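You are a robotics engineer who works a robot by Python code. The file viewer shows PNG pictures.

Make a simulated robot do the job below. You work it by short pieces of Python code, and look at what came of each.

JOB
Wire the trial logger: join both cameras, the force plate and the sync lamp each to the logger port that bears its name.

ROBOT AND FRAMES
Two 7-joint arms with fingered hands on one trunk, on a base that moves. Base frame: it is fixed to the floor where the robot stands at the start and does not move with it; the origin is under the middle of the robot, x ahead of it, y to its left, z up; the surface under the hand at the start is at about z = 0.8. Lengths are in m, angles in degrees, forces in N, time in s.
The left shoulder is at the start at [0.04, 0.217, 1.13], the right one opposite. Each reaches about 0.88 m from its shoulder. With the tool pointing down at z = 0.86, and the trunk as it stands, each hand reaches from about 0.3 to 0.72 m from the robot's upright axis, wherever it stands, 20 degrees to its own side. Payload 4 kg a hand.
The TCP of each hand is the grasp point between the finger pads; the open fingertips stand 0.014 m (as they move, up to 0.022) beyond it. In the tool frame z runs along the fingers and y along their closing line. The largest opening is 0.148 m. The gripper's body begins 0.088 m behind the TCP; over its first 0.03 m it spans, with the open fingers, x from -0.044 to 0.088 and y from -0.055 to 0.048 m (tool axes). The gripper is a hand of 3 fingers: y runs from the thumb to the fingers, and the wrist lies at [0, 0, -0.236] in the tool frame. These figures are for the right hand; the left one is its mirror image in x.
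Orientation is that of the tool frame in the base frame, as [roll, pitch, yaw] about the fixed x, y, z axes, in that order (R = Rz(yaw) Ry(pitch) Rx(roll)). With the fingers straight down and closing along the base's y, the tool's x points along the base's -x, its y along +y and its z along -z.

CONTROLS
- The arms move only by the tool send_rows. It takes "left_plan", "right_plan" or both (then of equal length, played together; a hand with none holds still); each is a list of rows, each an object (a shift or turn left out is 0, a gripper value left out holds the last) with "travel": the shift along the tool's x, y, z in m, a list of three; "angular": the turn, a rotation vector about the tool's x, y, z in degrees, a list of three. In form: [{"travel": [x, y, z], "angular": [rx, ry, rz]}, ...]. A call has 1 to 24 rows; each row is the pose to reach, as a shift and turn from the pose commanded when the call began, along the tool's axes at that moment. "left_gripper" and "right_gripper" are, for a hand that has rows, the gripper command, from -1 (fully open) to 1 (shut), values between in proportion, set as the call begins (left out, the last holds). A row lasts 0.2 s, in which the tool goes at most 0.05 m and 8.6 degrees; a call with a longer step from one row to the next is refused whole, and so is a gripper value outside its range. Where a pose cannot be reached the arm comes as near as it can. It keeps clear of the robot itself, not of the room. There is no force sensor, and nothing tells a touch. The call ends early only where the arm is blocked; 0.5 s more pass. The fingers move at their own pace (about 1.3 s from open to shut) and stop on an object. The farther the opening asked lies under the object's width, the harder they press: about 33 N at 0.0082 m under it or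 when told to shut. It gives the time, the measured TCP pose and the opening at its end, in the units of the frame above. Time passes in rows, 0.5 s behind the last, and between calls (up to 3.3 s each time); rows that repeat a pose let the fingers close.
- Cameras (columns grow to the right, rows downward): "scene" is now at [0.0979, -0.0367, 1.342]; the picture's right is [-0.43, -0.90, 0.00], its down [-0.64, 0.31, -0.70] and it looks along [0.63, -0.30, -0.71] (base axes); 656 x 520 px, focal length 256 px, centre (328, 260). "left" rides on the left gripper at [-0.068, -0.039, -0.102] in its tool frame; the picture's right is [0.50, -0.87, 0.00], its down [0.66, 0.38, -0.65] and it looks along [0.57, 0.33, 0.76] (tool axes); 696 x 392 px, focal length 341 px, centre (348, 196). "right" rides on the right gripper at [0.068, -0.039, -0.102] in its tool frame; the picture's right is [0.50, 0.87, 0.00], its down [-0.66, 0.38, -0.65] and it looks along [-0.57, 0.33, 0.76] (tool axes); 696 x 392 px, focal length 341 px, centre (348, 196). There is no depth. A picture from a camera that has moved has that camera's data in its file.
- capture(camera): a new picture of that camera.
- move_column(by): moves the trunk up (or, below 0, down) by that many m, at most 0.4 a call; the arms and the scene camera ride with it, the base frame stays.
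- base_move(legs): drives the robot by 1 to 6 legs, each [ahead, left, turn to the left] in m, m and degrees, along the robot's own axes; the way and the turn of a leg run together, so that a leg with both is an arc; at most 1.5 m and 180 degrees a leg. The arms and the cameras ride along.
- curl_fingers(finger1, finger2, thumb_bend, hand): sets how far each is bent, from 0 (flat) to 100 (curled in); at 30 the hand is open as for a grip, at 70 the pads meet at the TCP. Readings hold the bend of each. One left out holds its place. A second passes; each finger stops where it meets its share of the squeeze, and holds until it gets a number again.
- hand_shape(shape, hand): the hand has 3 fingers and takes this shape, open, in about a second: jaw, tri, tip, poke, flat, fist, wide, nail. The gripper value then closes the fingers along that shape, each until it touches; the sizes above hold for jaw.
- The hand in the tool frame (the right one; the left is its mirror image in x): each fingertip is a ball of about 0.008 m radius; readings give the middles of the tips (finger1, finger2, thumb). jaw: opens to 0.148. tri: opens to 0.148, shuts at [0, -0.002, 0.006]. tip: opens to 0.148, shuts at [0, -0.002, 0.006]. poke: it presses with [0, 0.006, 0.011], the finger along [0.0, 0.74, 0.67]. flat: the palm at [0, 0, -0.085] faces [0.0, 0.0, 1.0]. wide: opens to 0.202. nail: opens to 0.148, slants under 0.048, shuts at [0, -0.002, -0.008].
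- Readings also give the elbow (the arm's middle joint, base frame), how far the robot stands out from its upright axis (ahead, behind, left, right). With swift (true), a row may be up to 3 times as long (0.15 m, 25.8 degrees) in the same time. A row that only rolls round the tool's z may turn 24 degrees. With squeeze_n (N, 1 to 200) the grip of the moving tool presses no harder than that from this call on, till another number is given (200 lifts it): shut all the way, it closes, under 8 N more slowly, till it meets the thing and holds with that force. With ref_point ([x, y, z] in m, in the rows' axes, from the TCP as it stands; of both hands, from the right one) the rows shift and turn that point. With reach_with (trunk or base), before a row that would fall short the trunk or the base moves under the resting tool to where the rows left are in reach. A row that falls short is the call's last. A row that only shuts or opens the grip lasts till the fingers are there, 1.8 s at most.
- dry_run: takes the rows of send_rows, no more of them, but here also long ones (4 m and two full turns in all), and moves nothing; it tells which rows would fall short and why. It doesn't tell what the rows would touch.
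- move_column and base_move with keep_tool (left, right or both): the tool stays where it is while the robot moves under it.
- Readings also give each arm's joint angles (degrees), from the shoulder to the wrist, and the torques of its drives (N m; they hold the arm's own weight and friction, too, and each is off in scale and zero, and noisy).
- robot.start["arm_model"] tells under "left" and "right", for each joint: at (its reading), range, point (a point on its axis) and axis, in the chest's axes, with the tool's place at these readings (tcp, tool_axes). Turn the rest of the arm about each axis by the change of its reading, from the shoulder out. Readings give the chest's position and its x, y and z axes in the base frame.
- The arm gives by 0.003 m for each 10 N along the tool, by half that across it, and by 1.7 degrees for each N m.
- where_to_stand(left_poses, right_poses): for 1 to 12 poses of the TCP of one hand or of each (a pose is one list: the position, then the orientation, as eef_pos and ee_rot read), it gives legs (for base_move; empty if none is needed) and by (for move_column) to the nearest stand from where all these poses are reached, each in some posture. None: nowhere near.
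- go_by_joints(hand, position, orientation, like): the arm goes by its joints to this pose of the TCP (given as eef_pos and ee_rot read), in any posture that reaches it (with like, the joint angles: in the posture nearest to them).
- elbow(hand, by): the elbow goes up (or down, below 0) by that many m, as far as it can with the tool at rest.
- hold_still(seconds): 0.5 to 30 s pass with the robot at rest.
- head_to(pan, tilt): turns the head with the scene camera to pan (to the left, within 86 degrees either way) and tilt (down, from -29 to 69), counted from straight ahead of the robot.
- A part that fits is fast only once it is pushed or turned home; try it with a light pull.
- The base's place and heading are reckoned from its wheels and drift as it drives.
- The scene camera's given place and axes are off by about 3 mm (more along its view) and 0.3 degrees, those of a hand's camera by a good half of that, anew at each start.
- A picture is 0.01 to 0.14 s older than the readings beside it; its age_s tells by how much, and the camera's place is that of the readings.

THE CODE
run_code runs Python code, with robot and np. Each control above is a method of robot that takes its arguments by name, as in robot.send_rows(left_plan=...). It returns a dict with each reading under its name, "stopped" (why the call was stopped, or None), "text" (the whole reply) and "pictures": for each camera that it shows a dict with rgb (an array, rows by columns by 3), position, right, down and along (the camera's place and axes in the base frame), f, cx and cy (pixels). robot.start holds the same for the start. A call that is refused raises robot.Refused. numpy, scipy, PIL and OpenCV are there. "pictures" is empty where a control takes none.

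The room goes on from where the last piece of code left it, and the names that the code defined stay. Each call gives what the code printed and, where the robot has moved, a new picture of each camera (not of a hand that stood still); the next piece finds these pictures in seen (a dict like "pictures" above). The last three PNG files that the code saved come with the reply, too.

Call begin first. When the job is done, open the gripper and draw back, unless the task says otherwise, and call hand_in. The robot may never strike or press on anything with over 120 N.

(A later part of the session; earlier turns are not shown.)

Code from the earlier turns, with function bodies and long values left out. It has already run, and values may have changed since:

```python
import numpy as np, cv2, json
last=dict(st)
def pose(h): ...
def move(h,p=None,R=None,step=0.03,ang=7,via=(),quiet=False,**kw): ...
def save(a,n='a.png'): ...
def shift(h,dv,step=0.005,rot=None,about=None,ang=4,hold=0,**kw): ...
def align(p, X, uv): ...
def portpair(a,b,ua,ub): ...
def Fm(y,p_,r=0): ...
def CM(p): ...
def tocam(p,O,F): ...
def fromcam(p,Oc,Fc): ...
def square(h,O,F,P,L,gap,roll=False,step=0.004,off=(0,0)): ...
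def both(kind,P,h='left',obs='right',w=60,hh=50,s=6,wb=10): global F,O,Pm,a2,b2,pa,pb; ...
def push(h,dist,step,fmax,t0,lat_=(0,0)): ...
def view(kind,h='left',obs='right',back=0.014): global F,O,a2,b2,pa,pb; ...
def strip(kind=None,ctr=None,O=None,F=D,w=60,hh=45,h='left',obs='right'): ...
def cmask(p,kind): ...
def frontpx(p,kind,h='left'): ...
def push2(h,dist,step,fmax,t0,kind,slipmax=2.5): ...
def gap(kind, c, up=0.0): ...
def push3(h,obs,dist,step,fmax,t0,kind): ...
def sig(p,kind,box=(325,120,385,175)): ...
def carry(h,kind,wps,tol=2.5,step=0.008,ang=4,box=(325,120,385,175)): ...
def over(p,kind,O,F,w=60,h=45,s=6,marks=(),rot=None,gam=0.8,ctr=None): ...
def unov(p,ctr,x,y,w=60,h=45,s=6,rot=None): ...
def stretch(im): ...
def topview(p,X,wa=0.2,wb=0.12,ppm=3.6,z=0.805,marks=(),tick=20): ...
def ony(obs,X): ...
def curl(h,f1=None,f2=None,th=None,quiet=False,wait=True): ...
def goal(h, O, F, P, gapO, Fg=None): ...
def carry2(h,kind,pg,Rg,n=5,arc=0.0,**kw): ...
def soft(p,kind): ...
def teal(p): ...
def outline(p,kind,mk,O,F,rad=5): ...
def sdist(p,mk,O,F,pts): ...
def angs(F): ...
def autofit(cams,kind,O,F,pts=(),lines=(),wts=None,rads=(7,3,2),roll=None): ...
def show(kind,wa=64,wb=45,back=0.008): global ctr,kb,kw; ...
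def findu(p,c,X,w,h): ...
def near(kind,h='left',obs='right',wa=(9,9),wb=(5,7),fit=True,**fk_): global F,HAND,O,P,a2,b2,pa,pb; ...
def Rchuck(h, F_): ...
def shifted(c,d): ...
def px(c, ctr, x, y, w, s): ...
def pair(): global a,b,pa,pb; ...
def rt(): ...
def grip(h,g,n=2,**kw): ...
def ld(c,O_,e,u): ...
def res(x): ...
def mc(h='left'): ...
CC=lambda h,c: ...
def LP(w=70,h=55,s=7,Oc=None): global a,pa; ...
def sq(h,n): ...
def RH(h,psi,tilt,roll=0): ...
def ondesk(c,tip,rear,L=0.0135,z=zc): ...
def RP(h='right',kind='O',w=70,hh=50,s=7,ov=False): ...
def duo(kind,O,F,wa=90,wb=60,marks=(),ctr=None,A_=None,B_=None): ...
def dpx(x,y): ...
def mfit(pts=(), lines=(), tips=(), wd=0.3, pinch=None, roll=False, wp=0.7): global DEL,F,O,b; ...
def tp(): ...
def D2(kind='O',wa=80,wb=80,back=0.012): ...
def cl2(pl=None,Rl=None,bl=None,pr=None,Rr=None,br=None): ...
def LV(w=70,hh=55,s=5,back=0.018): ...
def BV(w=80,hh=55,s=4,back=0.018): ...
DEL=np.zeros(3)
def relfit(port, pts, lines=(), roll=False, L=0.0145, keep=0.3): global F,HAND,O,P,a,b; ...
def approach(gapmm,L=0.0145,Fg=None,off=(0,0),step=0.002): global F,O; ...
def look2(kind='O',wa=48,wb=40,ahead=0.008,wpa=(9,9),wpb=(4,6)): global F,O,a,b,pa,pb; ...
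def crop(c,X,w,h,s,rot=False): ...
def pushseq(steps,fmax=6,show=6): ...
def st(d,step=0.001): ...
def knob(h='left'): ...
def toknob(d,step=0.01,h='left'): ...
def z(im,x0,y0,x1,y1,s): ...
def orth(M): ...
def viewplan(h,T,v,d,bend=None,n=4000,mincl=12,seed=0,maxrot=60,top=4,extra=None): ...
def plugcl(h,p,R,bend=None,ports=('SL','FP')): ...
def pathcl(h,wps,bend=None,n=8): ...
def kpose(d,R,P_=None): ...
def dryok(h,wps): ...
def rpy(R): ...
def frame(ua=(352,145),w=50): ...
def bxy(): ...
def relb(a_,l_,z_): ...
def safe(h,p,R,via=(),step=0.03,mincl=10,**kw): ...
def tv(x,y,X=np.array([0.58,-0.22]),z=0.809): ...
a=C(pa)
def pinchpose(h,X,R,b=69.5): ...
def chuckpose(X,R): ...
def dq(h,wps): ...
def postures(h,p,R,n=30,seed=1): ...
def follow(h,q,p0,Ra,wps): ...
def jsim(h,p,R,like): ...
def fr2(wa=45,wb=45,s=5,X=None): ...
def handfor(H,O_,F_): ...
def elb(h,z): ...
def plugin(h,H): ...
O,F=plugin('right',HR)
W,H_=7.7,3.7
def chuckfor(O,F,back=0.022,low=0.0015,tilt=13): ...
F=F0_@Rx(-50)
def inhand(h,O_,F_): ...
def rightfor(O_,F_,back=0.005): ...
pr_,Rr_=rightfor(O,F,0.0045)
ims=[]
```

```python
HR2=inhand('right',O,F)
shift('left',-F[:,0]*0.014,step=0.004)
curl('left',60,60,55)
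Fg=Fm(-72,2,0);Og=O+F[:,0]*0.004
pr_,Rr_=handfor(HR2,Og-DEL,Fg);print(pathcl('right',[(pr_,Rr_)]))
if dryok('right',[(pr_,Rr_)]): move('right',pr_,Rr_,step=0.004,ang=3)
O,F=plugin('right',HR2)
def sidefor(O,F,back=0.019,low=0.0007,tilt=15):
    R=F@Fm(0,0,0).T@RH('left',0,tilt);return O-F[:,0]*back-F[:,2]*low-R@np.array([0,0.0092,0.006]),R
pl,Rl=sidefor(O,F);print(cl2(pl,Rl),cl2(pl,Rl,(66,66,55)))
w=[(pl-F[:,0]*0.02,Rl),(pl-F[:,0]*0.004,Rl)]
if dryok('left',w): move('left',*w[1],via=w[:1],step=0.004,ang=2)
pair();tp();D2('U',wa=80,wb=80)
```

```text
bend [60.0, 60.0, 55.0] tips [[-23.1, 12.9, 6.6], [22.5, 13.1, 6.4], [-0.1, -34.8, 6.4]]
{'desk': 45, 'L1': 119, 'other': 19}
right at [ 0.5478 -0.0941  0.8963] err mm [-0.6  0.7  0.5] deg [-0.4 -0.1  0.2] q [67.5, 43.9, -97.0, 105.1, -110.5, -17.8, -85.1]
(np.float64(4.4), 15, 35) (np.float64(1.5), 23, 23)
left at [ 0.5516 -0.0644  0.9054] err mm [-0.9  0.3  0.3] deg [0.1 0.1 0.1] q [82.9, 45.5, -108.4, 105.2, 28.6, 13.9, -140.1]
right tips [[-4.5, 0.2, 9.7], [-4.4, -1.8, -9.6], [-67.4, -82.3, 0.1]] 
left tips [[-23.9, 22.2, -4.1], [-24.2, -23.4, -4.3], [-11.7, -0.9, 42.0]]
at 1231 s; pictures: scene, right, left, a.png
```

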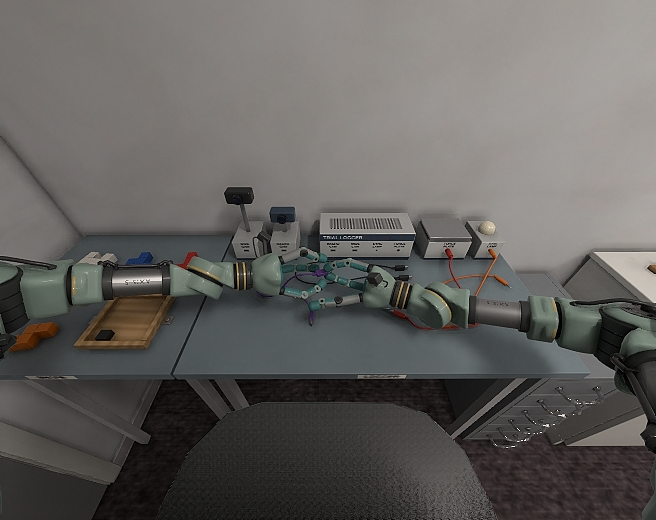

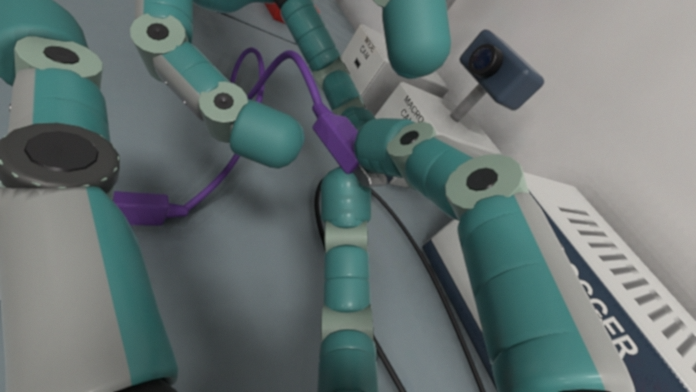

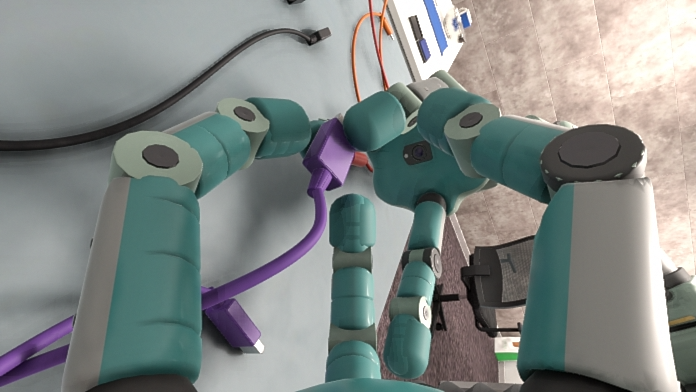

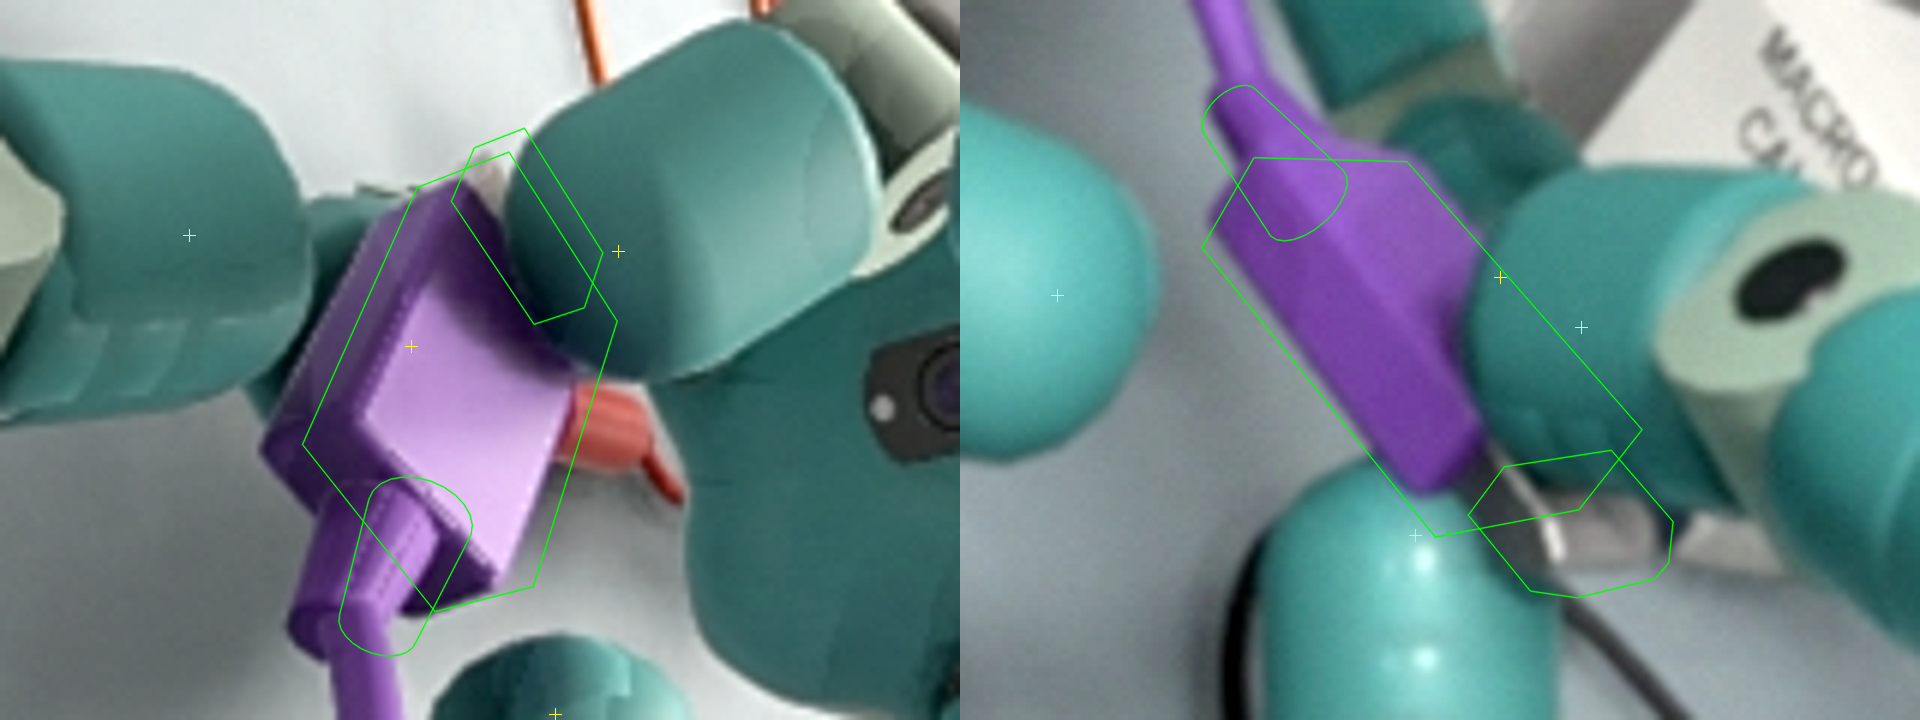

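```python
mfit(pts=[(360,420,(-27.7,W,H_)),(497,583,(-27.7,-W,H_)),(263,455,(-27.7,W,-H_)),(408,613,(-27.7,-W,-H_)),(462,180,(-.3,W,H_)),(385,203,(-.3,W,-H_),0.5),(325,625,(-38,0,0),0.5),
 (1208,215,(-27.7,-W,-H_)),(1428,493,(-.3,-W,-H_)),(1482,432,(-.3,-W,H_)),(1412,150,(-27.7,W,H_)),(1560,560,(9,-5.5,0),0.5)],roll=True,wd=0.5)
pl,Rl=sidefor(O,F,back=0.020)
move('left',pl,Rl,step=0.002,ang=1.5)
curl('left',63,63)
pair();tp();D2('U',wa=80,wb=80)
```

```text
d [-0.5 -0.8 -1.7] dO [ 0.3  1.8 -2.4] ypr [-73.6   0.5  -2.8] res [-0.4 -0.5 -0.4  0.7  0.7 -0.3 -0.4  0.6  0.1 -1.1 -0.3  0.7  1.1  0.7  0.8 -0.1 -0.8  1.3  0.8 -1.5 -0.6  0.3 -0.4  0.6]
right tips [[-2.5, -1.8, 10.2], [-1.7, -2.7, -9.1], [-62.5, -85.4, -5.6]] 
left tips [[-22.7, 20.9, -1.4], [-21.5, -24.6, -3.9], [-11.3, -4.1, 43.8]]
left at [ 0.5548 -0.0663  0.9027] err mm [ 0.1 -0.4 -0.9] deg [ 0.4  0.2 -0. ] q [88.9, 43.1, -116.1, 102.5, 28.9, 19.0, -137.4]
bend [63.0, 63.0, 55.0] tips [[-17.8, 10.5, 6.0], [18.5, 10.4, 6.1], [-0.1, -34.8, 6.4]]
right tips [[-2.5, -1.8, 10.2], [-1.7, -2.7, -9.1], [-61.7, -84.9, -5.4]] 
left tips [[-20.0, 18.0, -2.8], [-19.9, -18.3, -2.6], [-7.6, 0.4, 40.8]]
at 1235 s; pictures: scene, left, a.png
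```

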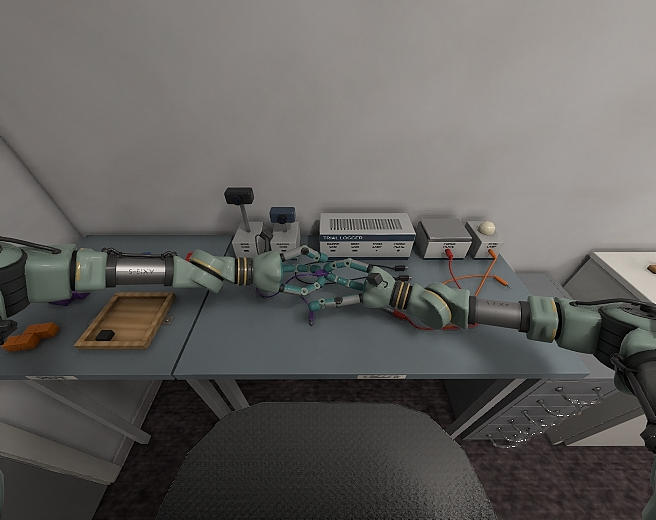

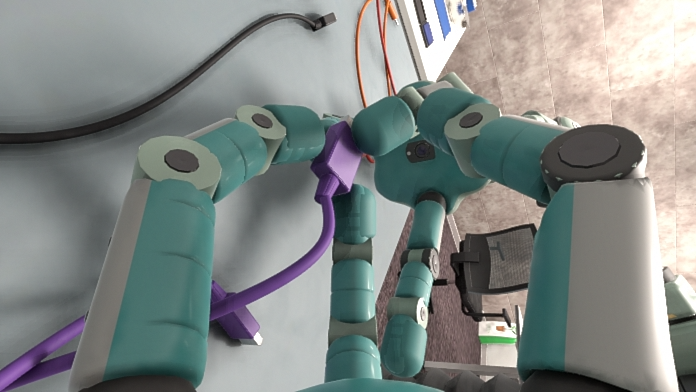

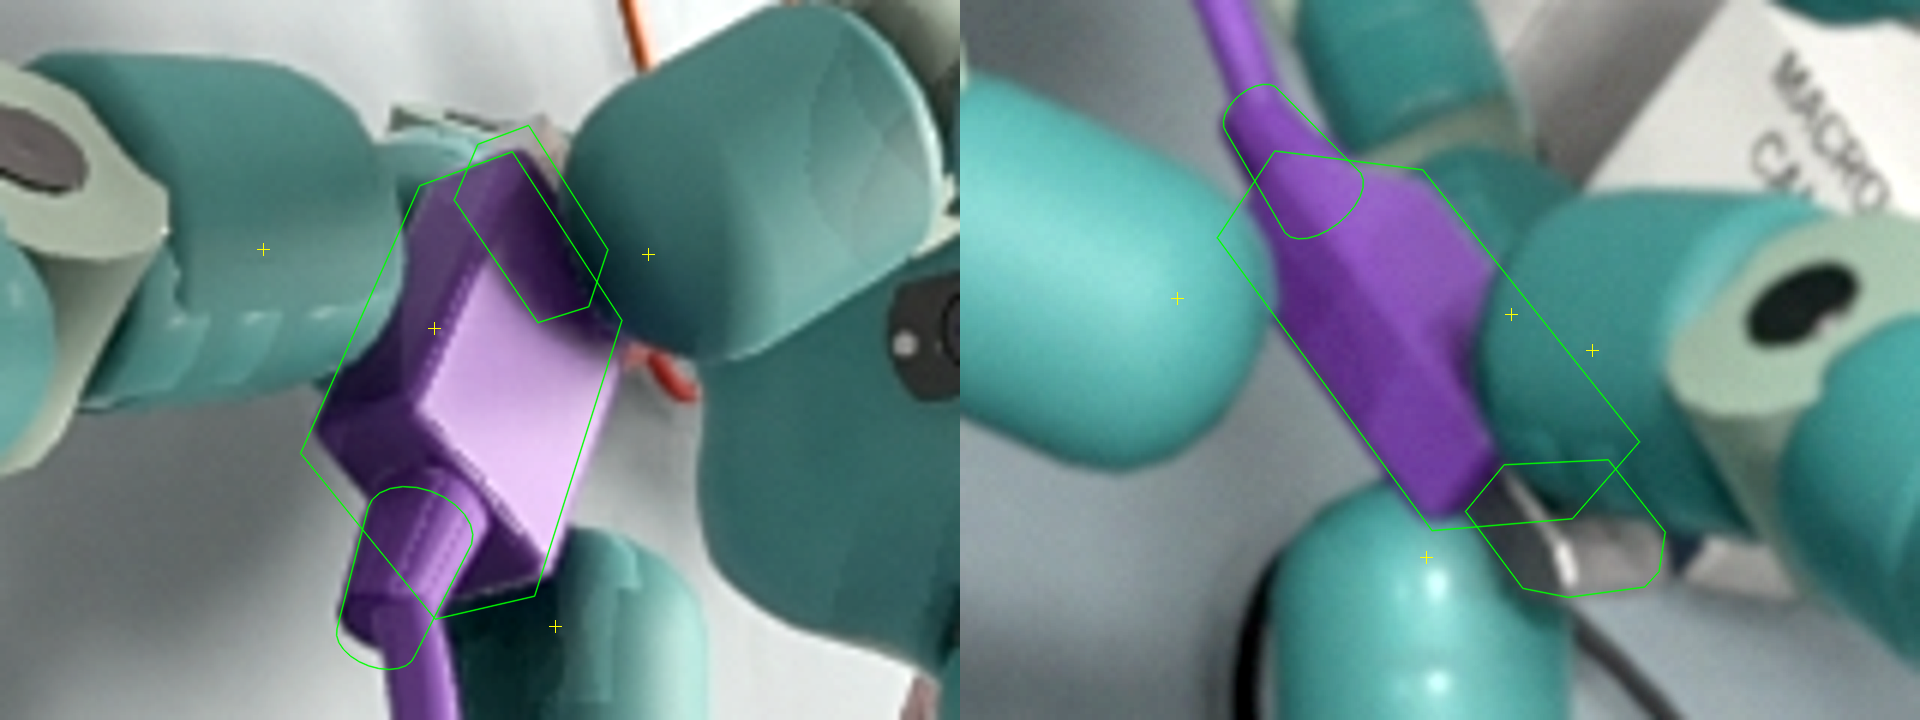

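```python
shift('left',F[:,2]*0.0018+F[:,1]*0.0005,step=0.001);sq('left',18)
ims=[fr2(s=5)]
for v in (64.7,66,67.7):
    curl('left',v,v);ims.append(fr2(s=5))
save(np.hstack(ims));tp()
```

```text
bend [64.0, 64.0, 55.0] tips [[-16.9, 9.8, 6.2], [15.8, 9.3, 6.0], [-0.1, -34.8, 6.4]]
bend [66.0, 66.0, 55.0] tips [[-14.3, 7.3, 6.1], [13.6, 7.1, 5.9], [-0.1, -34.8, 6.4]]
bend [65.0, 66.0, 55.0] tips [[-14.1, 7.1, 7.2], [13.5, 6.4, 7.1], [-0.1, -34.8, 6.4]]
right tips [[-2.1, -1.8, 10.4], [-1.4, -2.8, -8.9], [-61.5, -84.9, -5.1]] 
left tips [[-18.2, 13.4, 2.0], [-18.2, -14.2, 2.7], [-7.9, -0.6, 42.6]]
at 1241 s; pictures: scene, left, a.png
```

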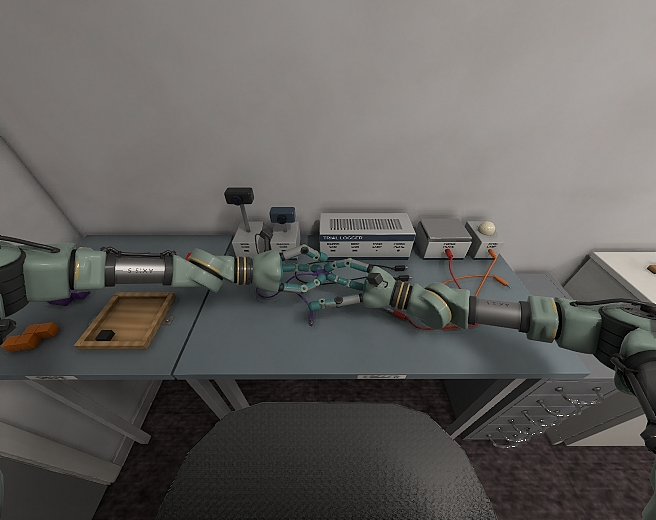

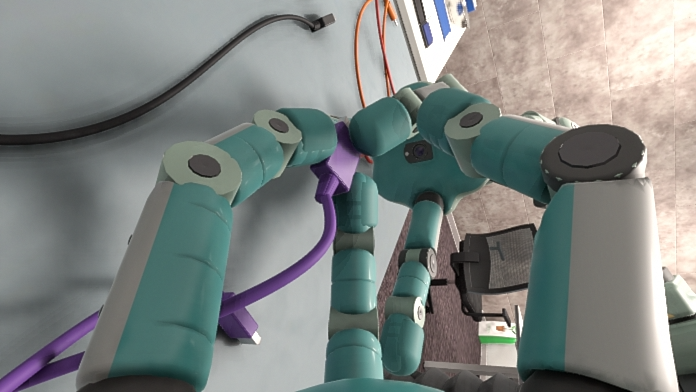

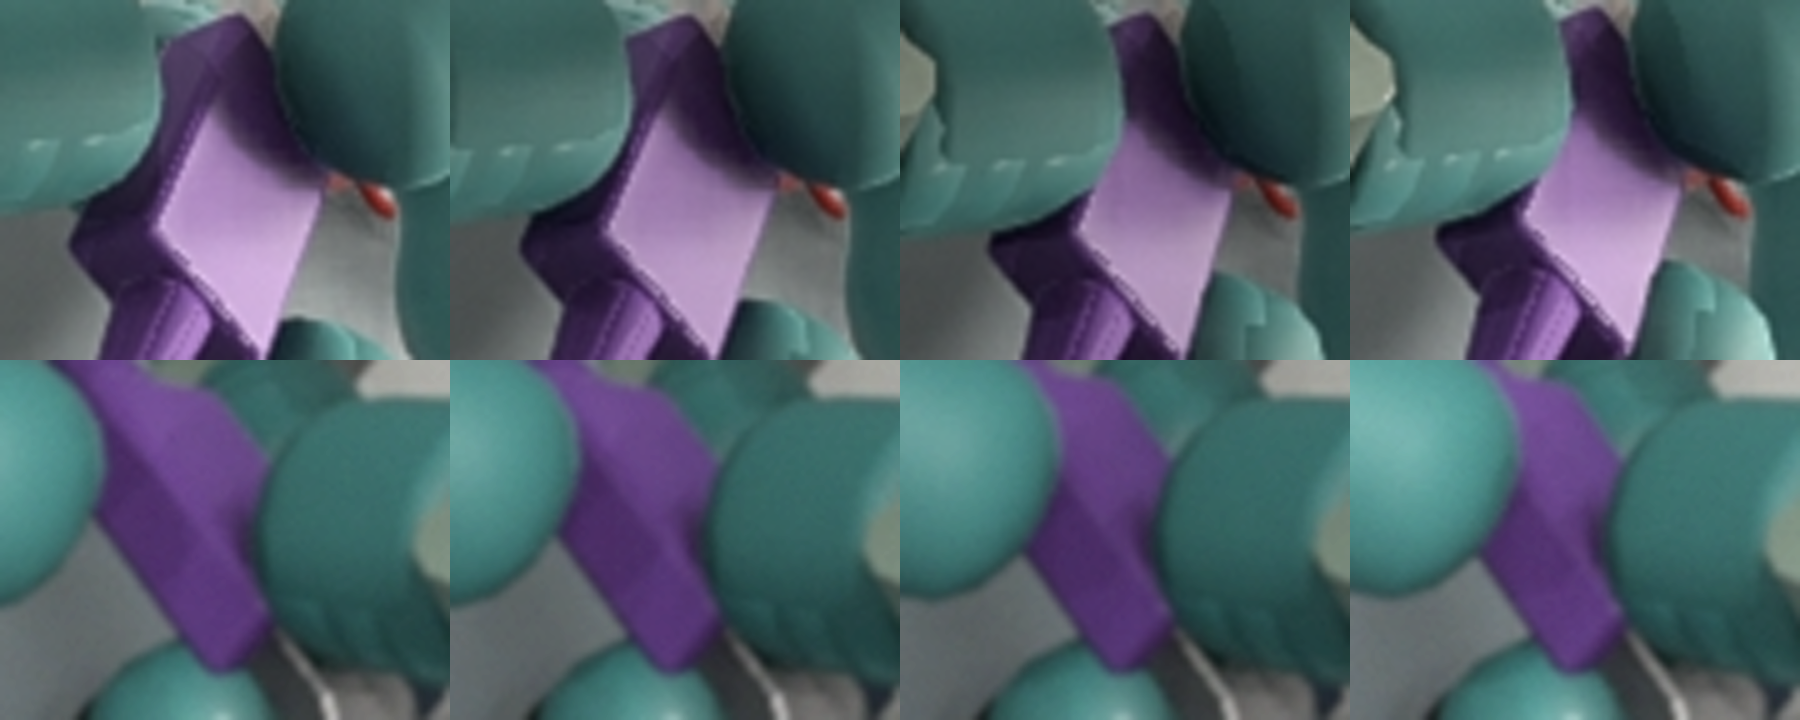

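```python
pair();D2('U',wa=60,wb=60)
```

```text
at 1242 s; pictures: scene, a.png
```

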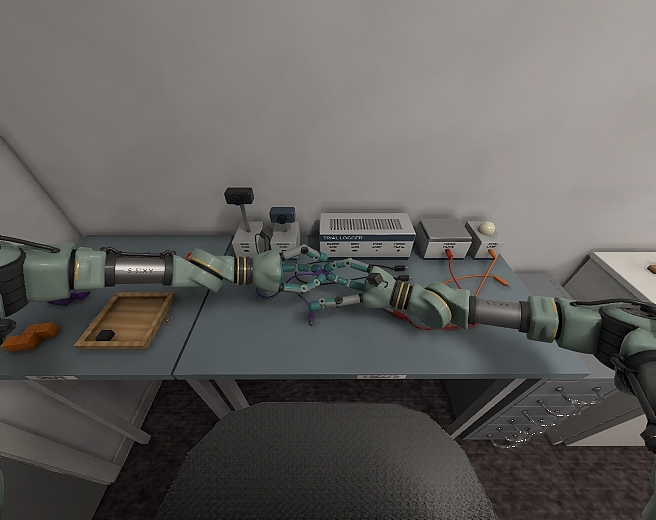

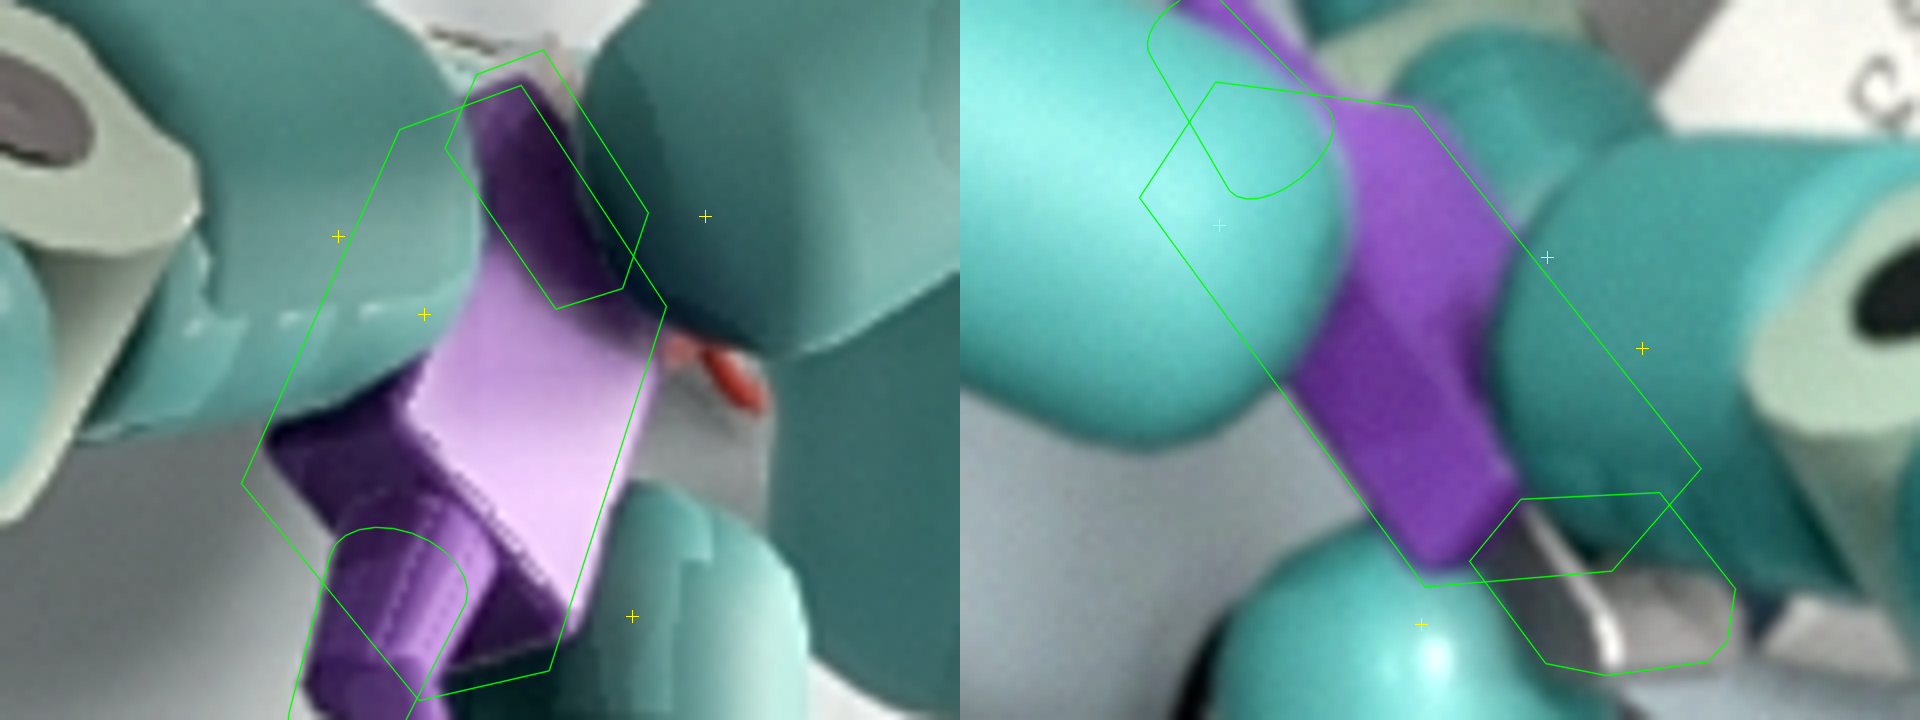

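```python
mfit(pts=[(398,412,(-27.7,W,H_)),(575,630,(-27.7,-W,H_)),(266,440,(-27.7,W,-H_)),(450,665,(-27.7,-W,-H_),0.5),(523,75,(-.3,W,H_)),(358,690,(-38,0,0),0.5),
 (1432,570,(-.3,-W,-H_)),(1508,482,(-.3,-W,H_),0.7),(1428,105,(-27.7,W,H_)),(1610,665,(9,-5.5,0),0.5)],roll=True,wd=0.5,pinch='left',wp=2)
D2('U',wa=60,wb=60)
```

```text
d [ 0.5 -1.5 -0.7] dO [-0.  -2.1 -0.2] ypr [-74.6  -1.4  -3.9] res [-0.1 -0.6 -1.2 -0.3  1.   1.2 -0.3 -0.2  0.4  0.1  0.6  0.1 -0.3  0.4  0.9 -0.7 -0.   0.1 -0.5  0.3 -0.7]
right tips [[-3.0, -1.5, 9.9], [-1.6, -2.0, -9.5], [-60.1, -85.3, -9.4]] 
left tips [[-20.6, 13.4, 1.8], [-20.1, -14.2, 2.1], [-11.4, -1.1, 42.5]]
at 1242 s; pictures: a.png
```

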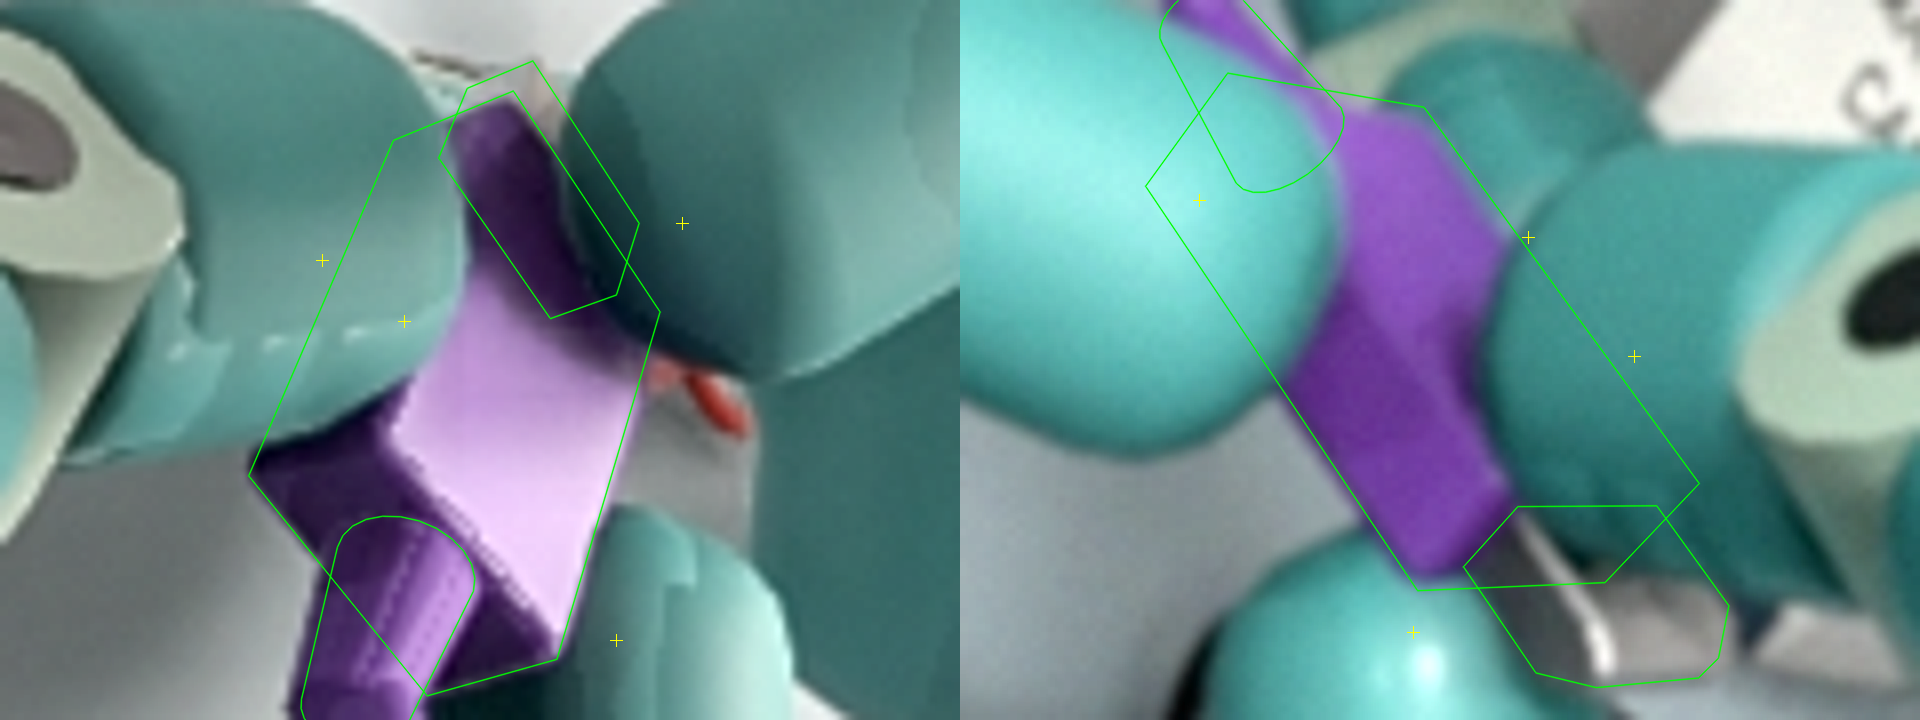

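```python
curl('left',63.5,63.5);shift('left',-F[:,2]*0.002,step=0.001)
ims=[fr2(s=5)]
for v in (65,66,67.7):
    curl('left',v,v);ims.append(fr2(s=5))
pair();tp();D2('U',wa=60,wb=60)
```

```text
bend [63.0, 63.0, 55.0] tips [[-17.9, 10.6, 6.4], [19.0, 10.9, 6.3], [-0.1, -34.8, 6.4]]
bend [65.0, 65.0, 55.0] tips [[-14.6, 8.6, 5.9], [14.8, 8.8, 6.4], [-0.1, -34.8, 6.4]]
bend [65.0, 65.0, 55.0] tips [[-13.7, 6.8, 7.2], [14.1, 7.0, 7.5], [-0.1, -34.8, 6.4]]
bend [65.0, 65.0, 55.0] tips [[-13.9, 8.3, 6.6], [14.4, 7.6, 6.7], [-0.1, -34.8, 6.4]]
right tips [[-4.4, -0.9, 8.3], [-2.3, -1.7, -12.0], [-61.9, -84.4, -11.0]] 
left tips [[-21.1, 14.9, -0.1], [-20.4, -13.4, 0.1], [-11.2, 0.5, 41.7]]
at 1251 s; pictures: scene, a.png
```

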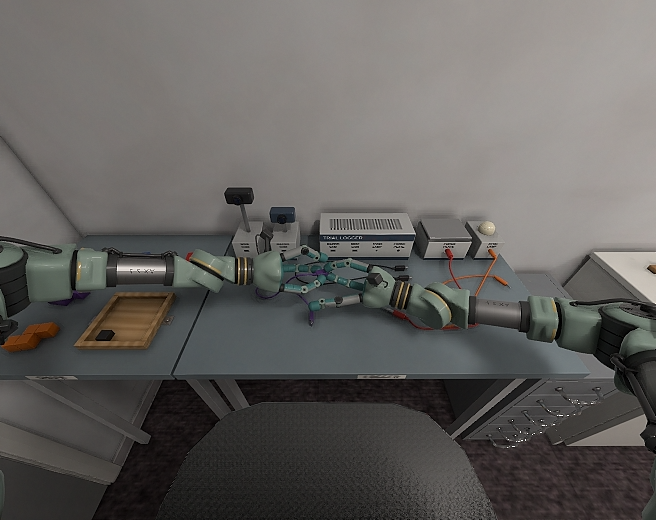

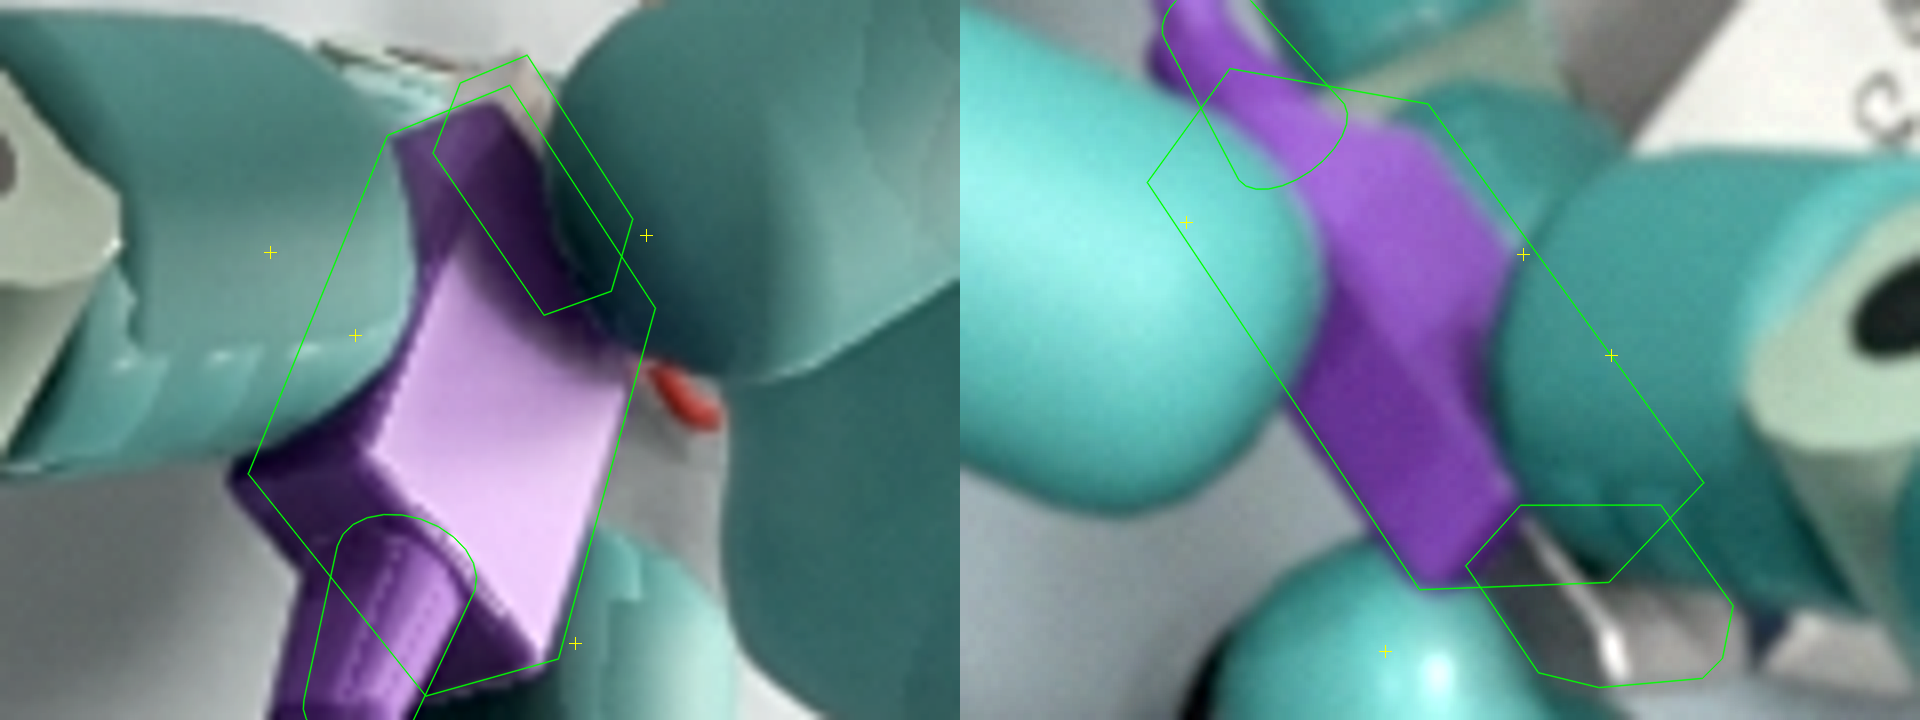

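```python
ims=[fr2(s=5)]
curl('right',66.5,66.5);ims.append(fr2(s=5))
curl('right',63,63);ims.append(fr2(s=5))
curl('right',58,58);ims.append(fr2(s=5))
save(np.hstack(ims));print(last['left_fingertips'])
```

```text
bend [66.0, 66.0, 28.0] tips [[12.9, 7.1, 5.7], [-12.8, 7.5, 5.4], [0.1, -96.1, -0.6]]
bend [63.0, 63.0, 28.0] tips [[18.0, 11.5, 6.1], [-17.4, 9.7, 5.5], [0.1, -96.1, -0.6]]
bend [57.0, 57.0, 27.0] tips [[26.3, 16.2, 5.7], [-26.8, 15.9, 5.7], [0.1, -96.1, -0.6]]
[[-0.0139, 0.0083, 0.0066], [0.0144, 0.0076, 0.0067], [-0.0001, -0.0348, 0.0064]]
at 1256 s; pictures: scene, right, a.png
```

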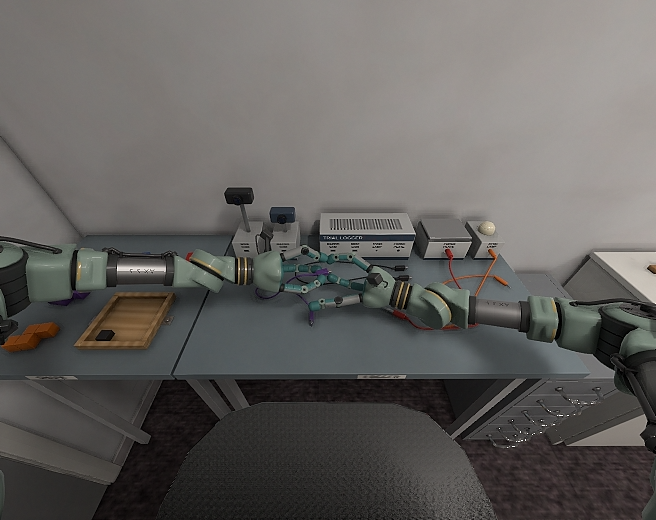

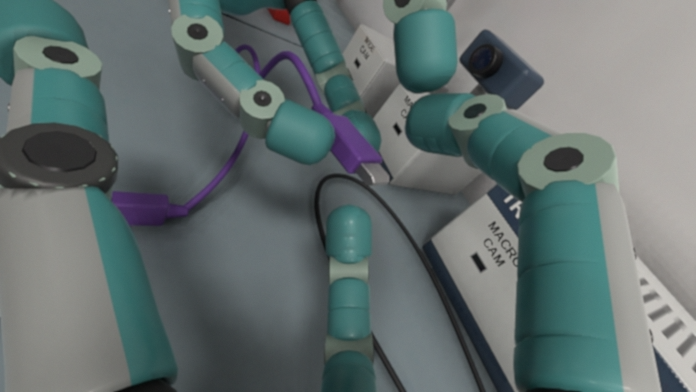

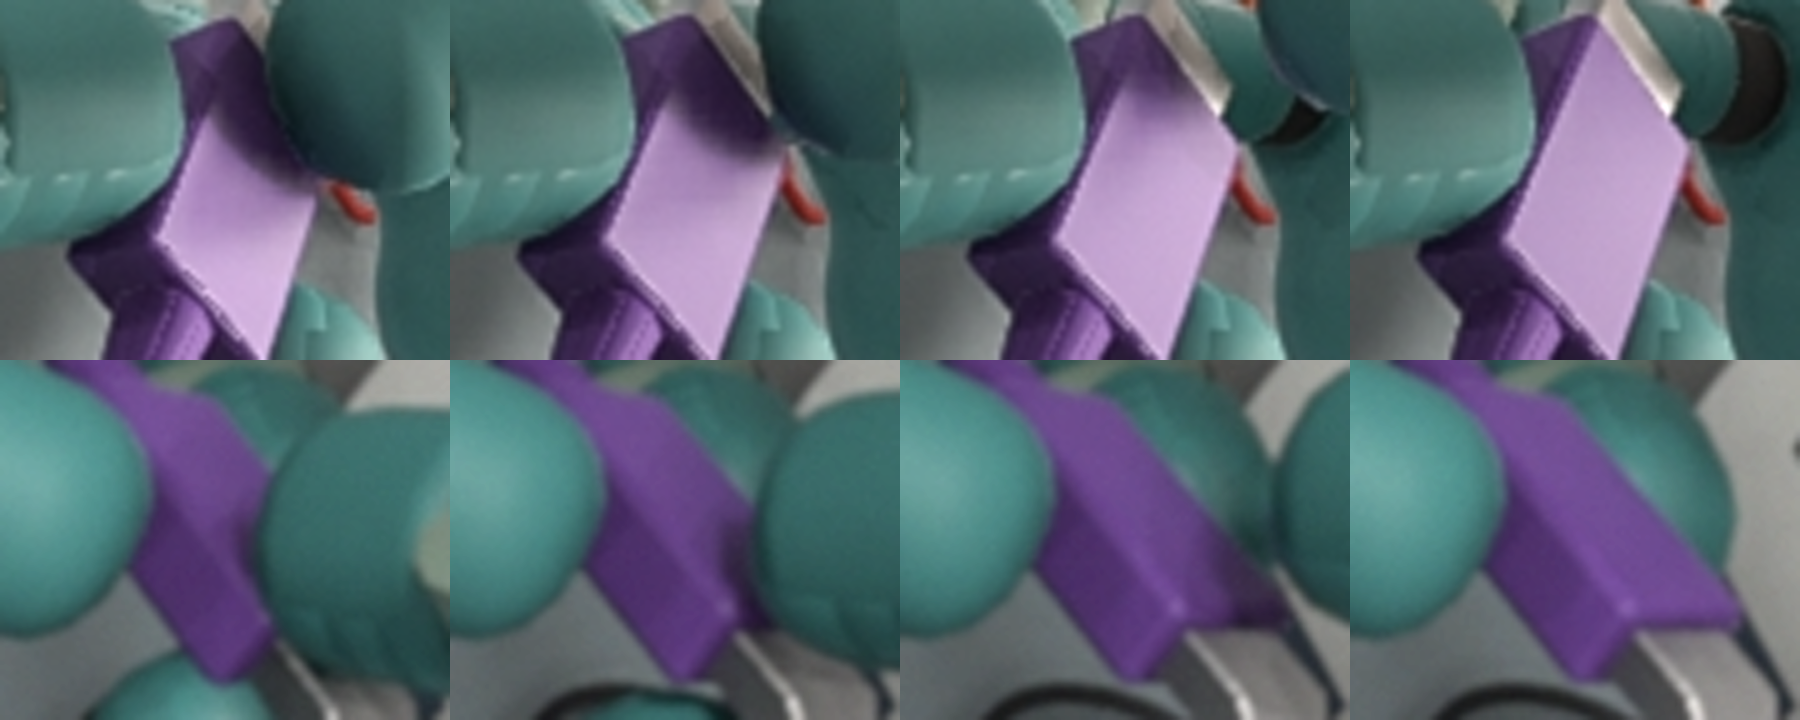

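```python
pair();D2('U',wa=60,wb=60,back=0.010)
```

```text
at 1257 s; pictures: scene, a.png
```

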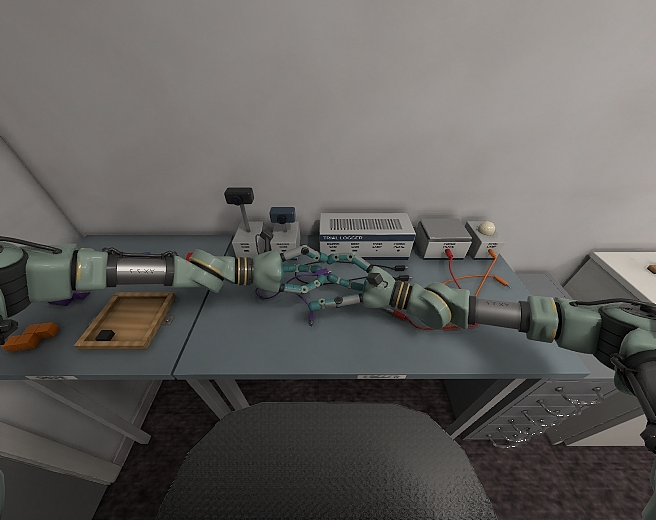

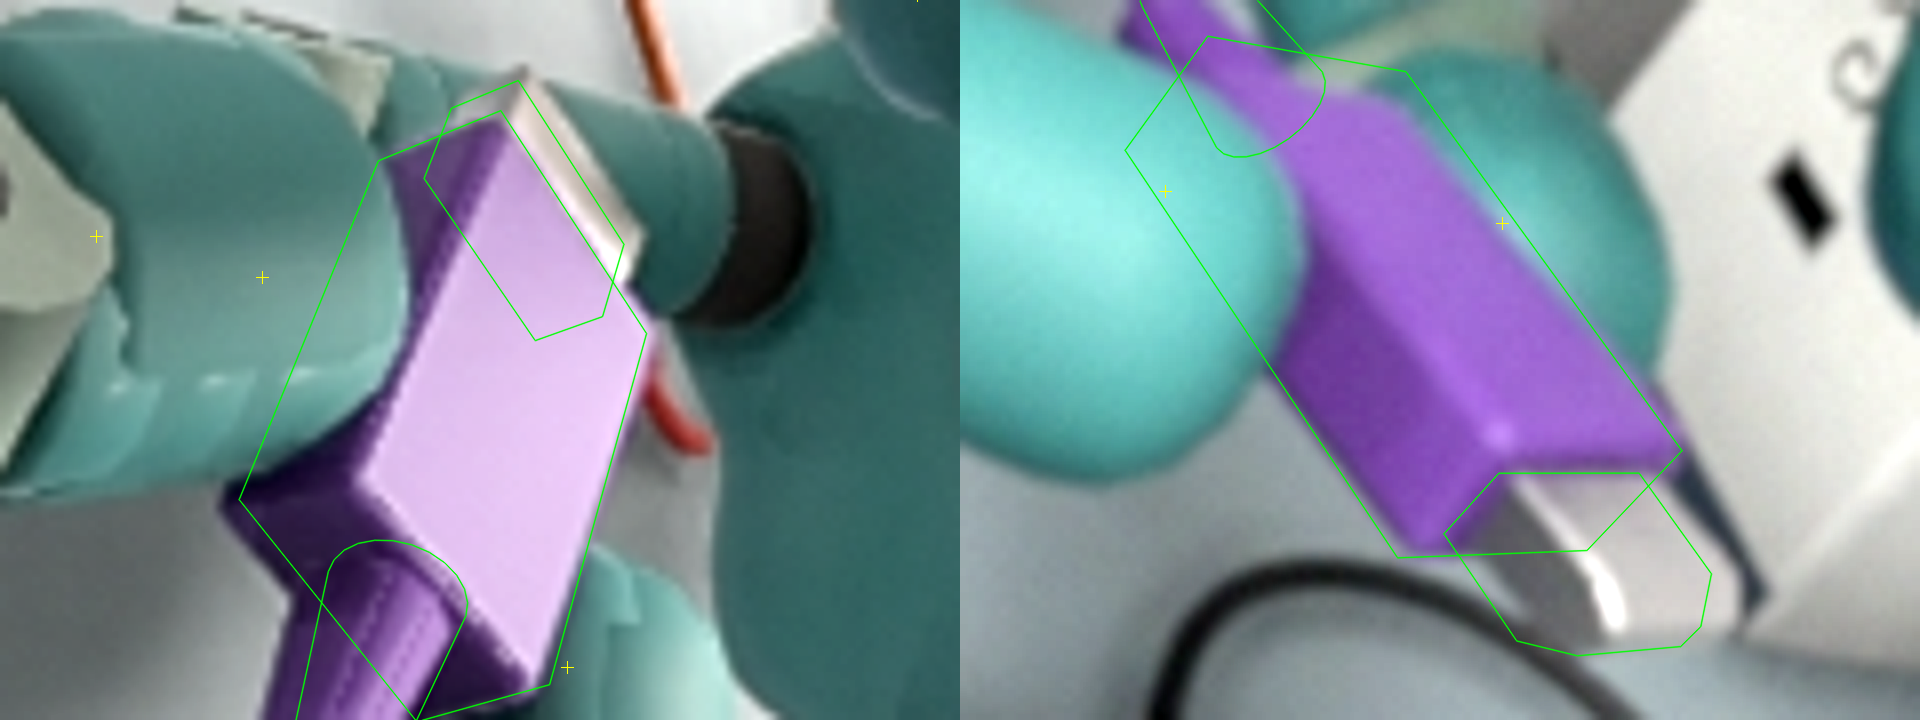

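```python
mfit(pts=[(356,480,(-27.7,W,H_)),(533,692,(-27.7,-W,H_)),(220,508,(-27.7,W,-H_)),(503,118,(-.3,W,H_)),(660,330,(-.3,-W,H_)),(388,160,(-.3,W,-H_),0.5),(525,66,(9,5.8,0.7),0.7),(641,238,(9,-5.8,0.7),0.7),
 (1428,553,(-.3,-W,-H_)),(1500,445,(-.3,-W,H_)),(1683,440,(-.3,W,H_)),(1395,98,(-27.7,W,H_)),(1618,632,(9,-5.8,0),0.7),(1735,625,(9,5.8,0),0.5)],roll=True,wd=0.4,pinch='left',wp=1)
D2('U',wa=60,wb=60,back=0.010)
HL=inhand('left',O,F);HAND=tocam(a,O,F);print(np.round(HL[0]*1e3,1),np.round(HL[1],3))
p_,R_=pose('right');shift('right',-R_[:,2]*0.04+F[:,0]*0.015,step=0.008)
```

```text
d [-0.1  2.   0.9] dO [0.5 1.6 1.7] ypr [-73.9   2.8  -4.8] res [-0.5 -0.7 -0.8  0.5  1.3  0.5  0.7  0.2 -0.7  0.6  0.5  0.1  0.1 -0.3 -0.9 -1.5 -0.4 -0.4  1.4 -0.6  0.3  0.6 -0.3  0.3 -1.4  0.2 -0.3 -0.   0.3]
right tips [[3.6, 3.3, 25.2], [3.1, 7.7, -27.7], [-63.7, -84.3, -8.4]] 
left tips [[-19.5, 14.4, -0.1], [-18.9, -13.9, -0.4], [-6.7, -0.6, 40.6]]
[ 0.7  1.9 24.9] [[ 0.01  -0.999 -0.034]
 [-0.3    0.029 -0.954]
 [ 0.954  0.019 -0.299]]
at 1258 s; pictures: scene, right, a.png
```

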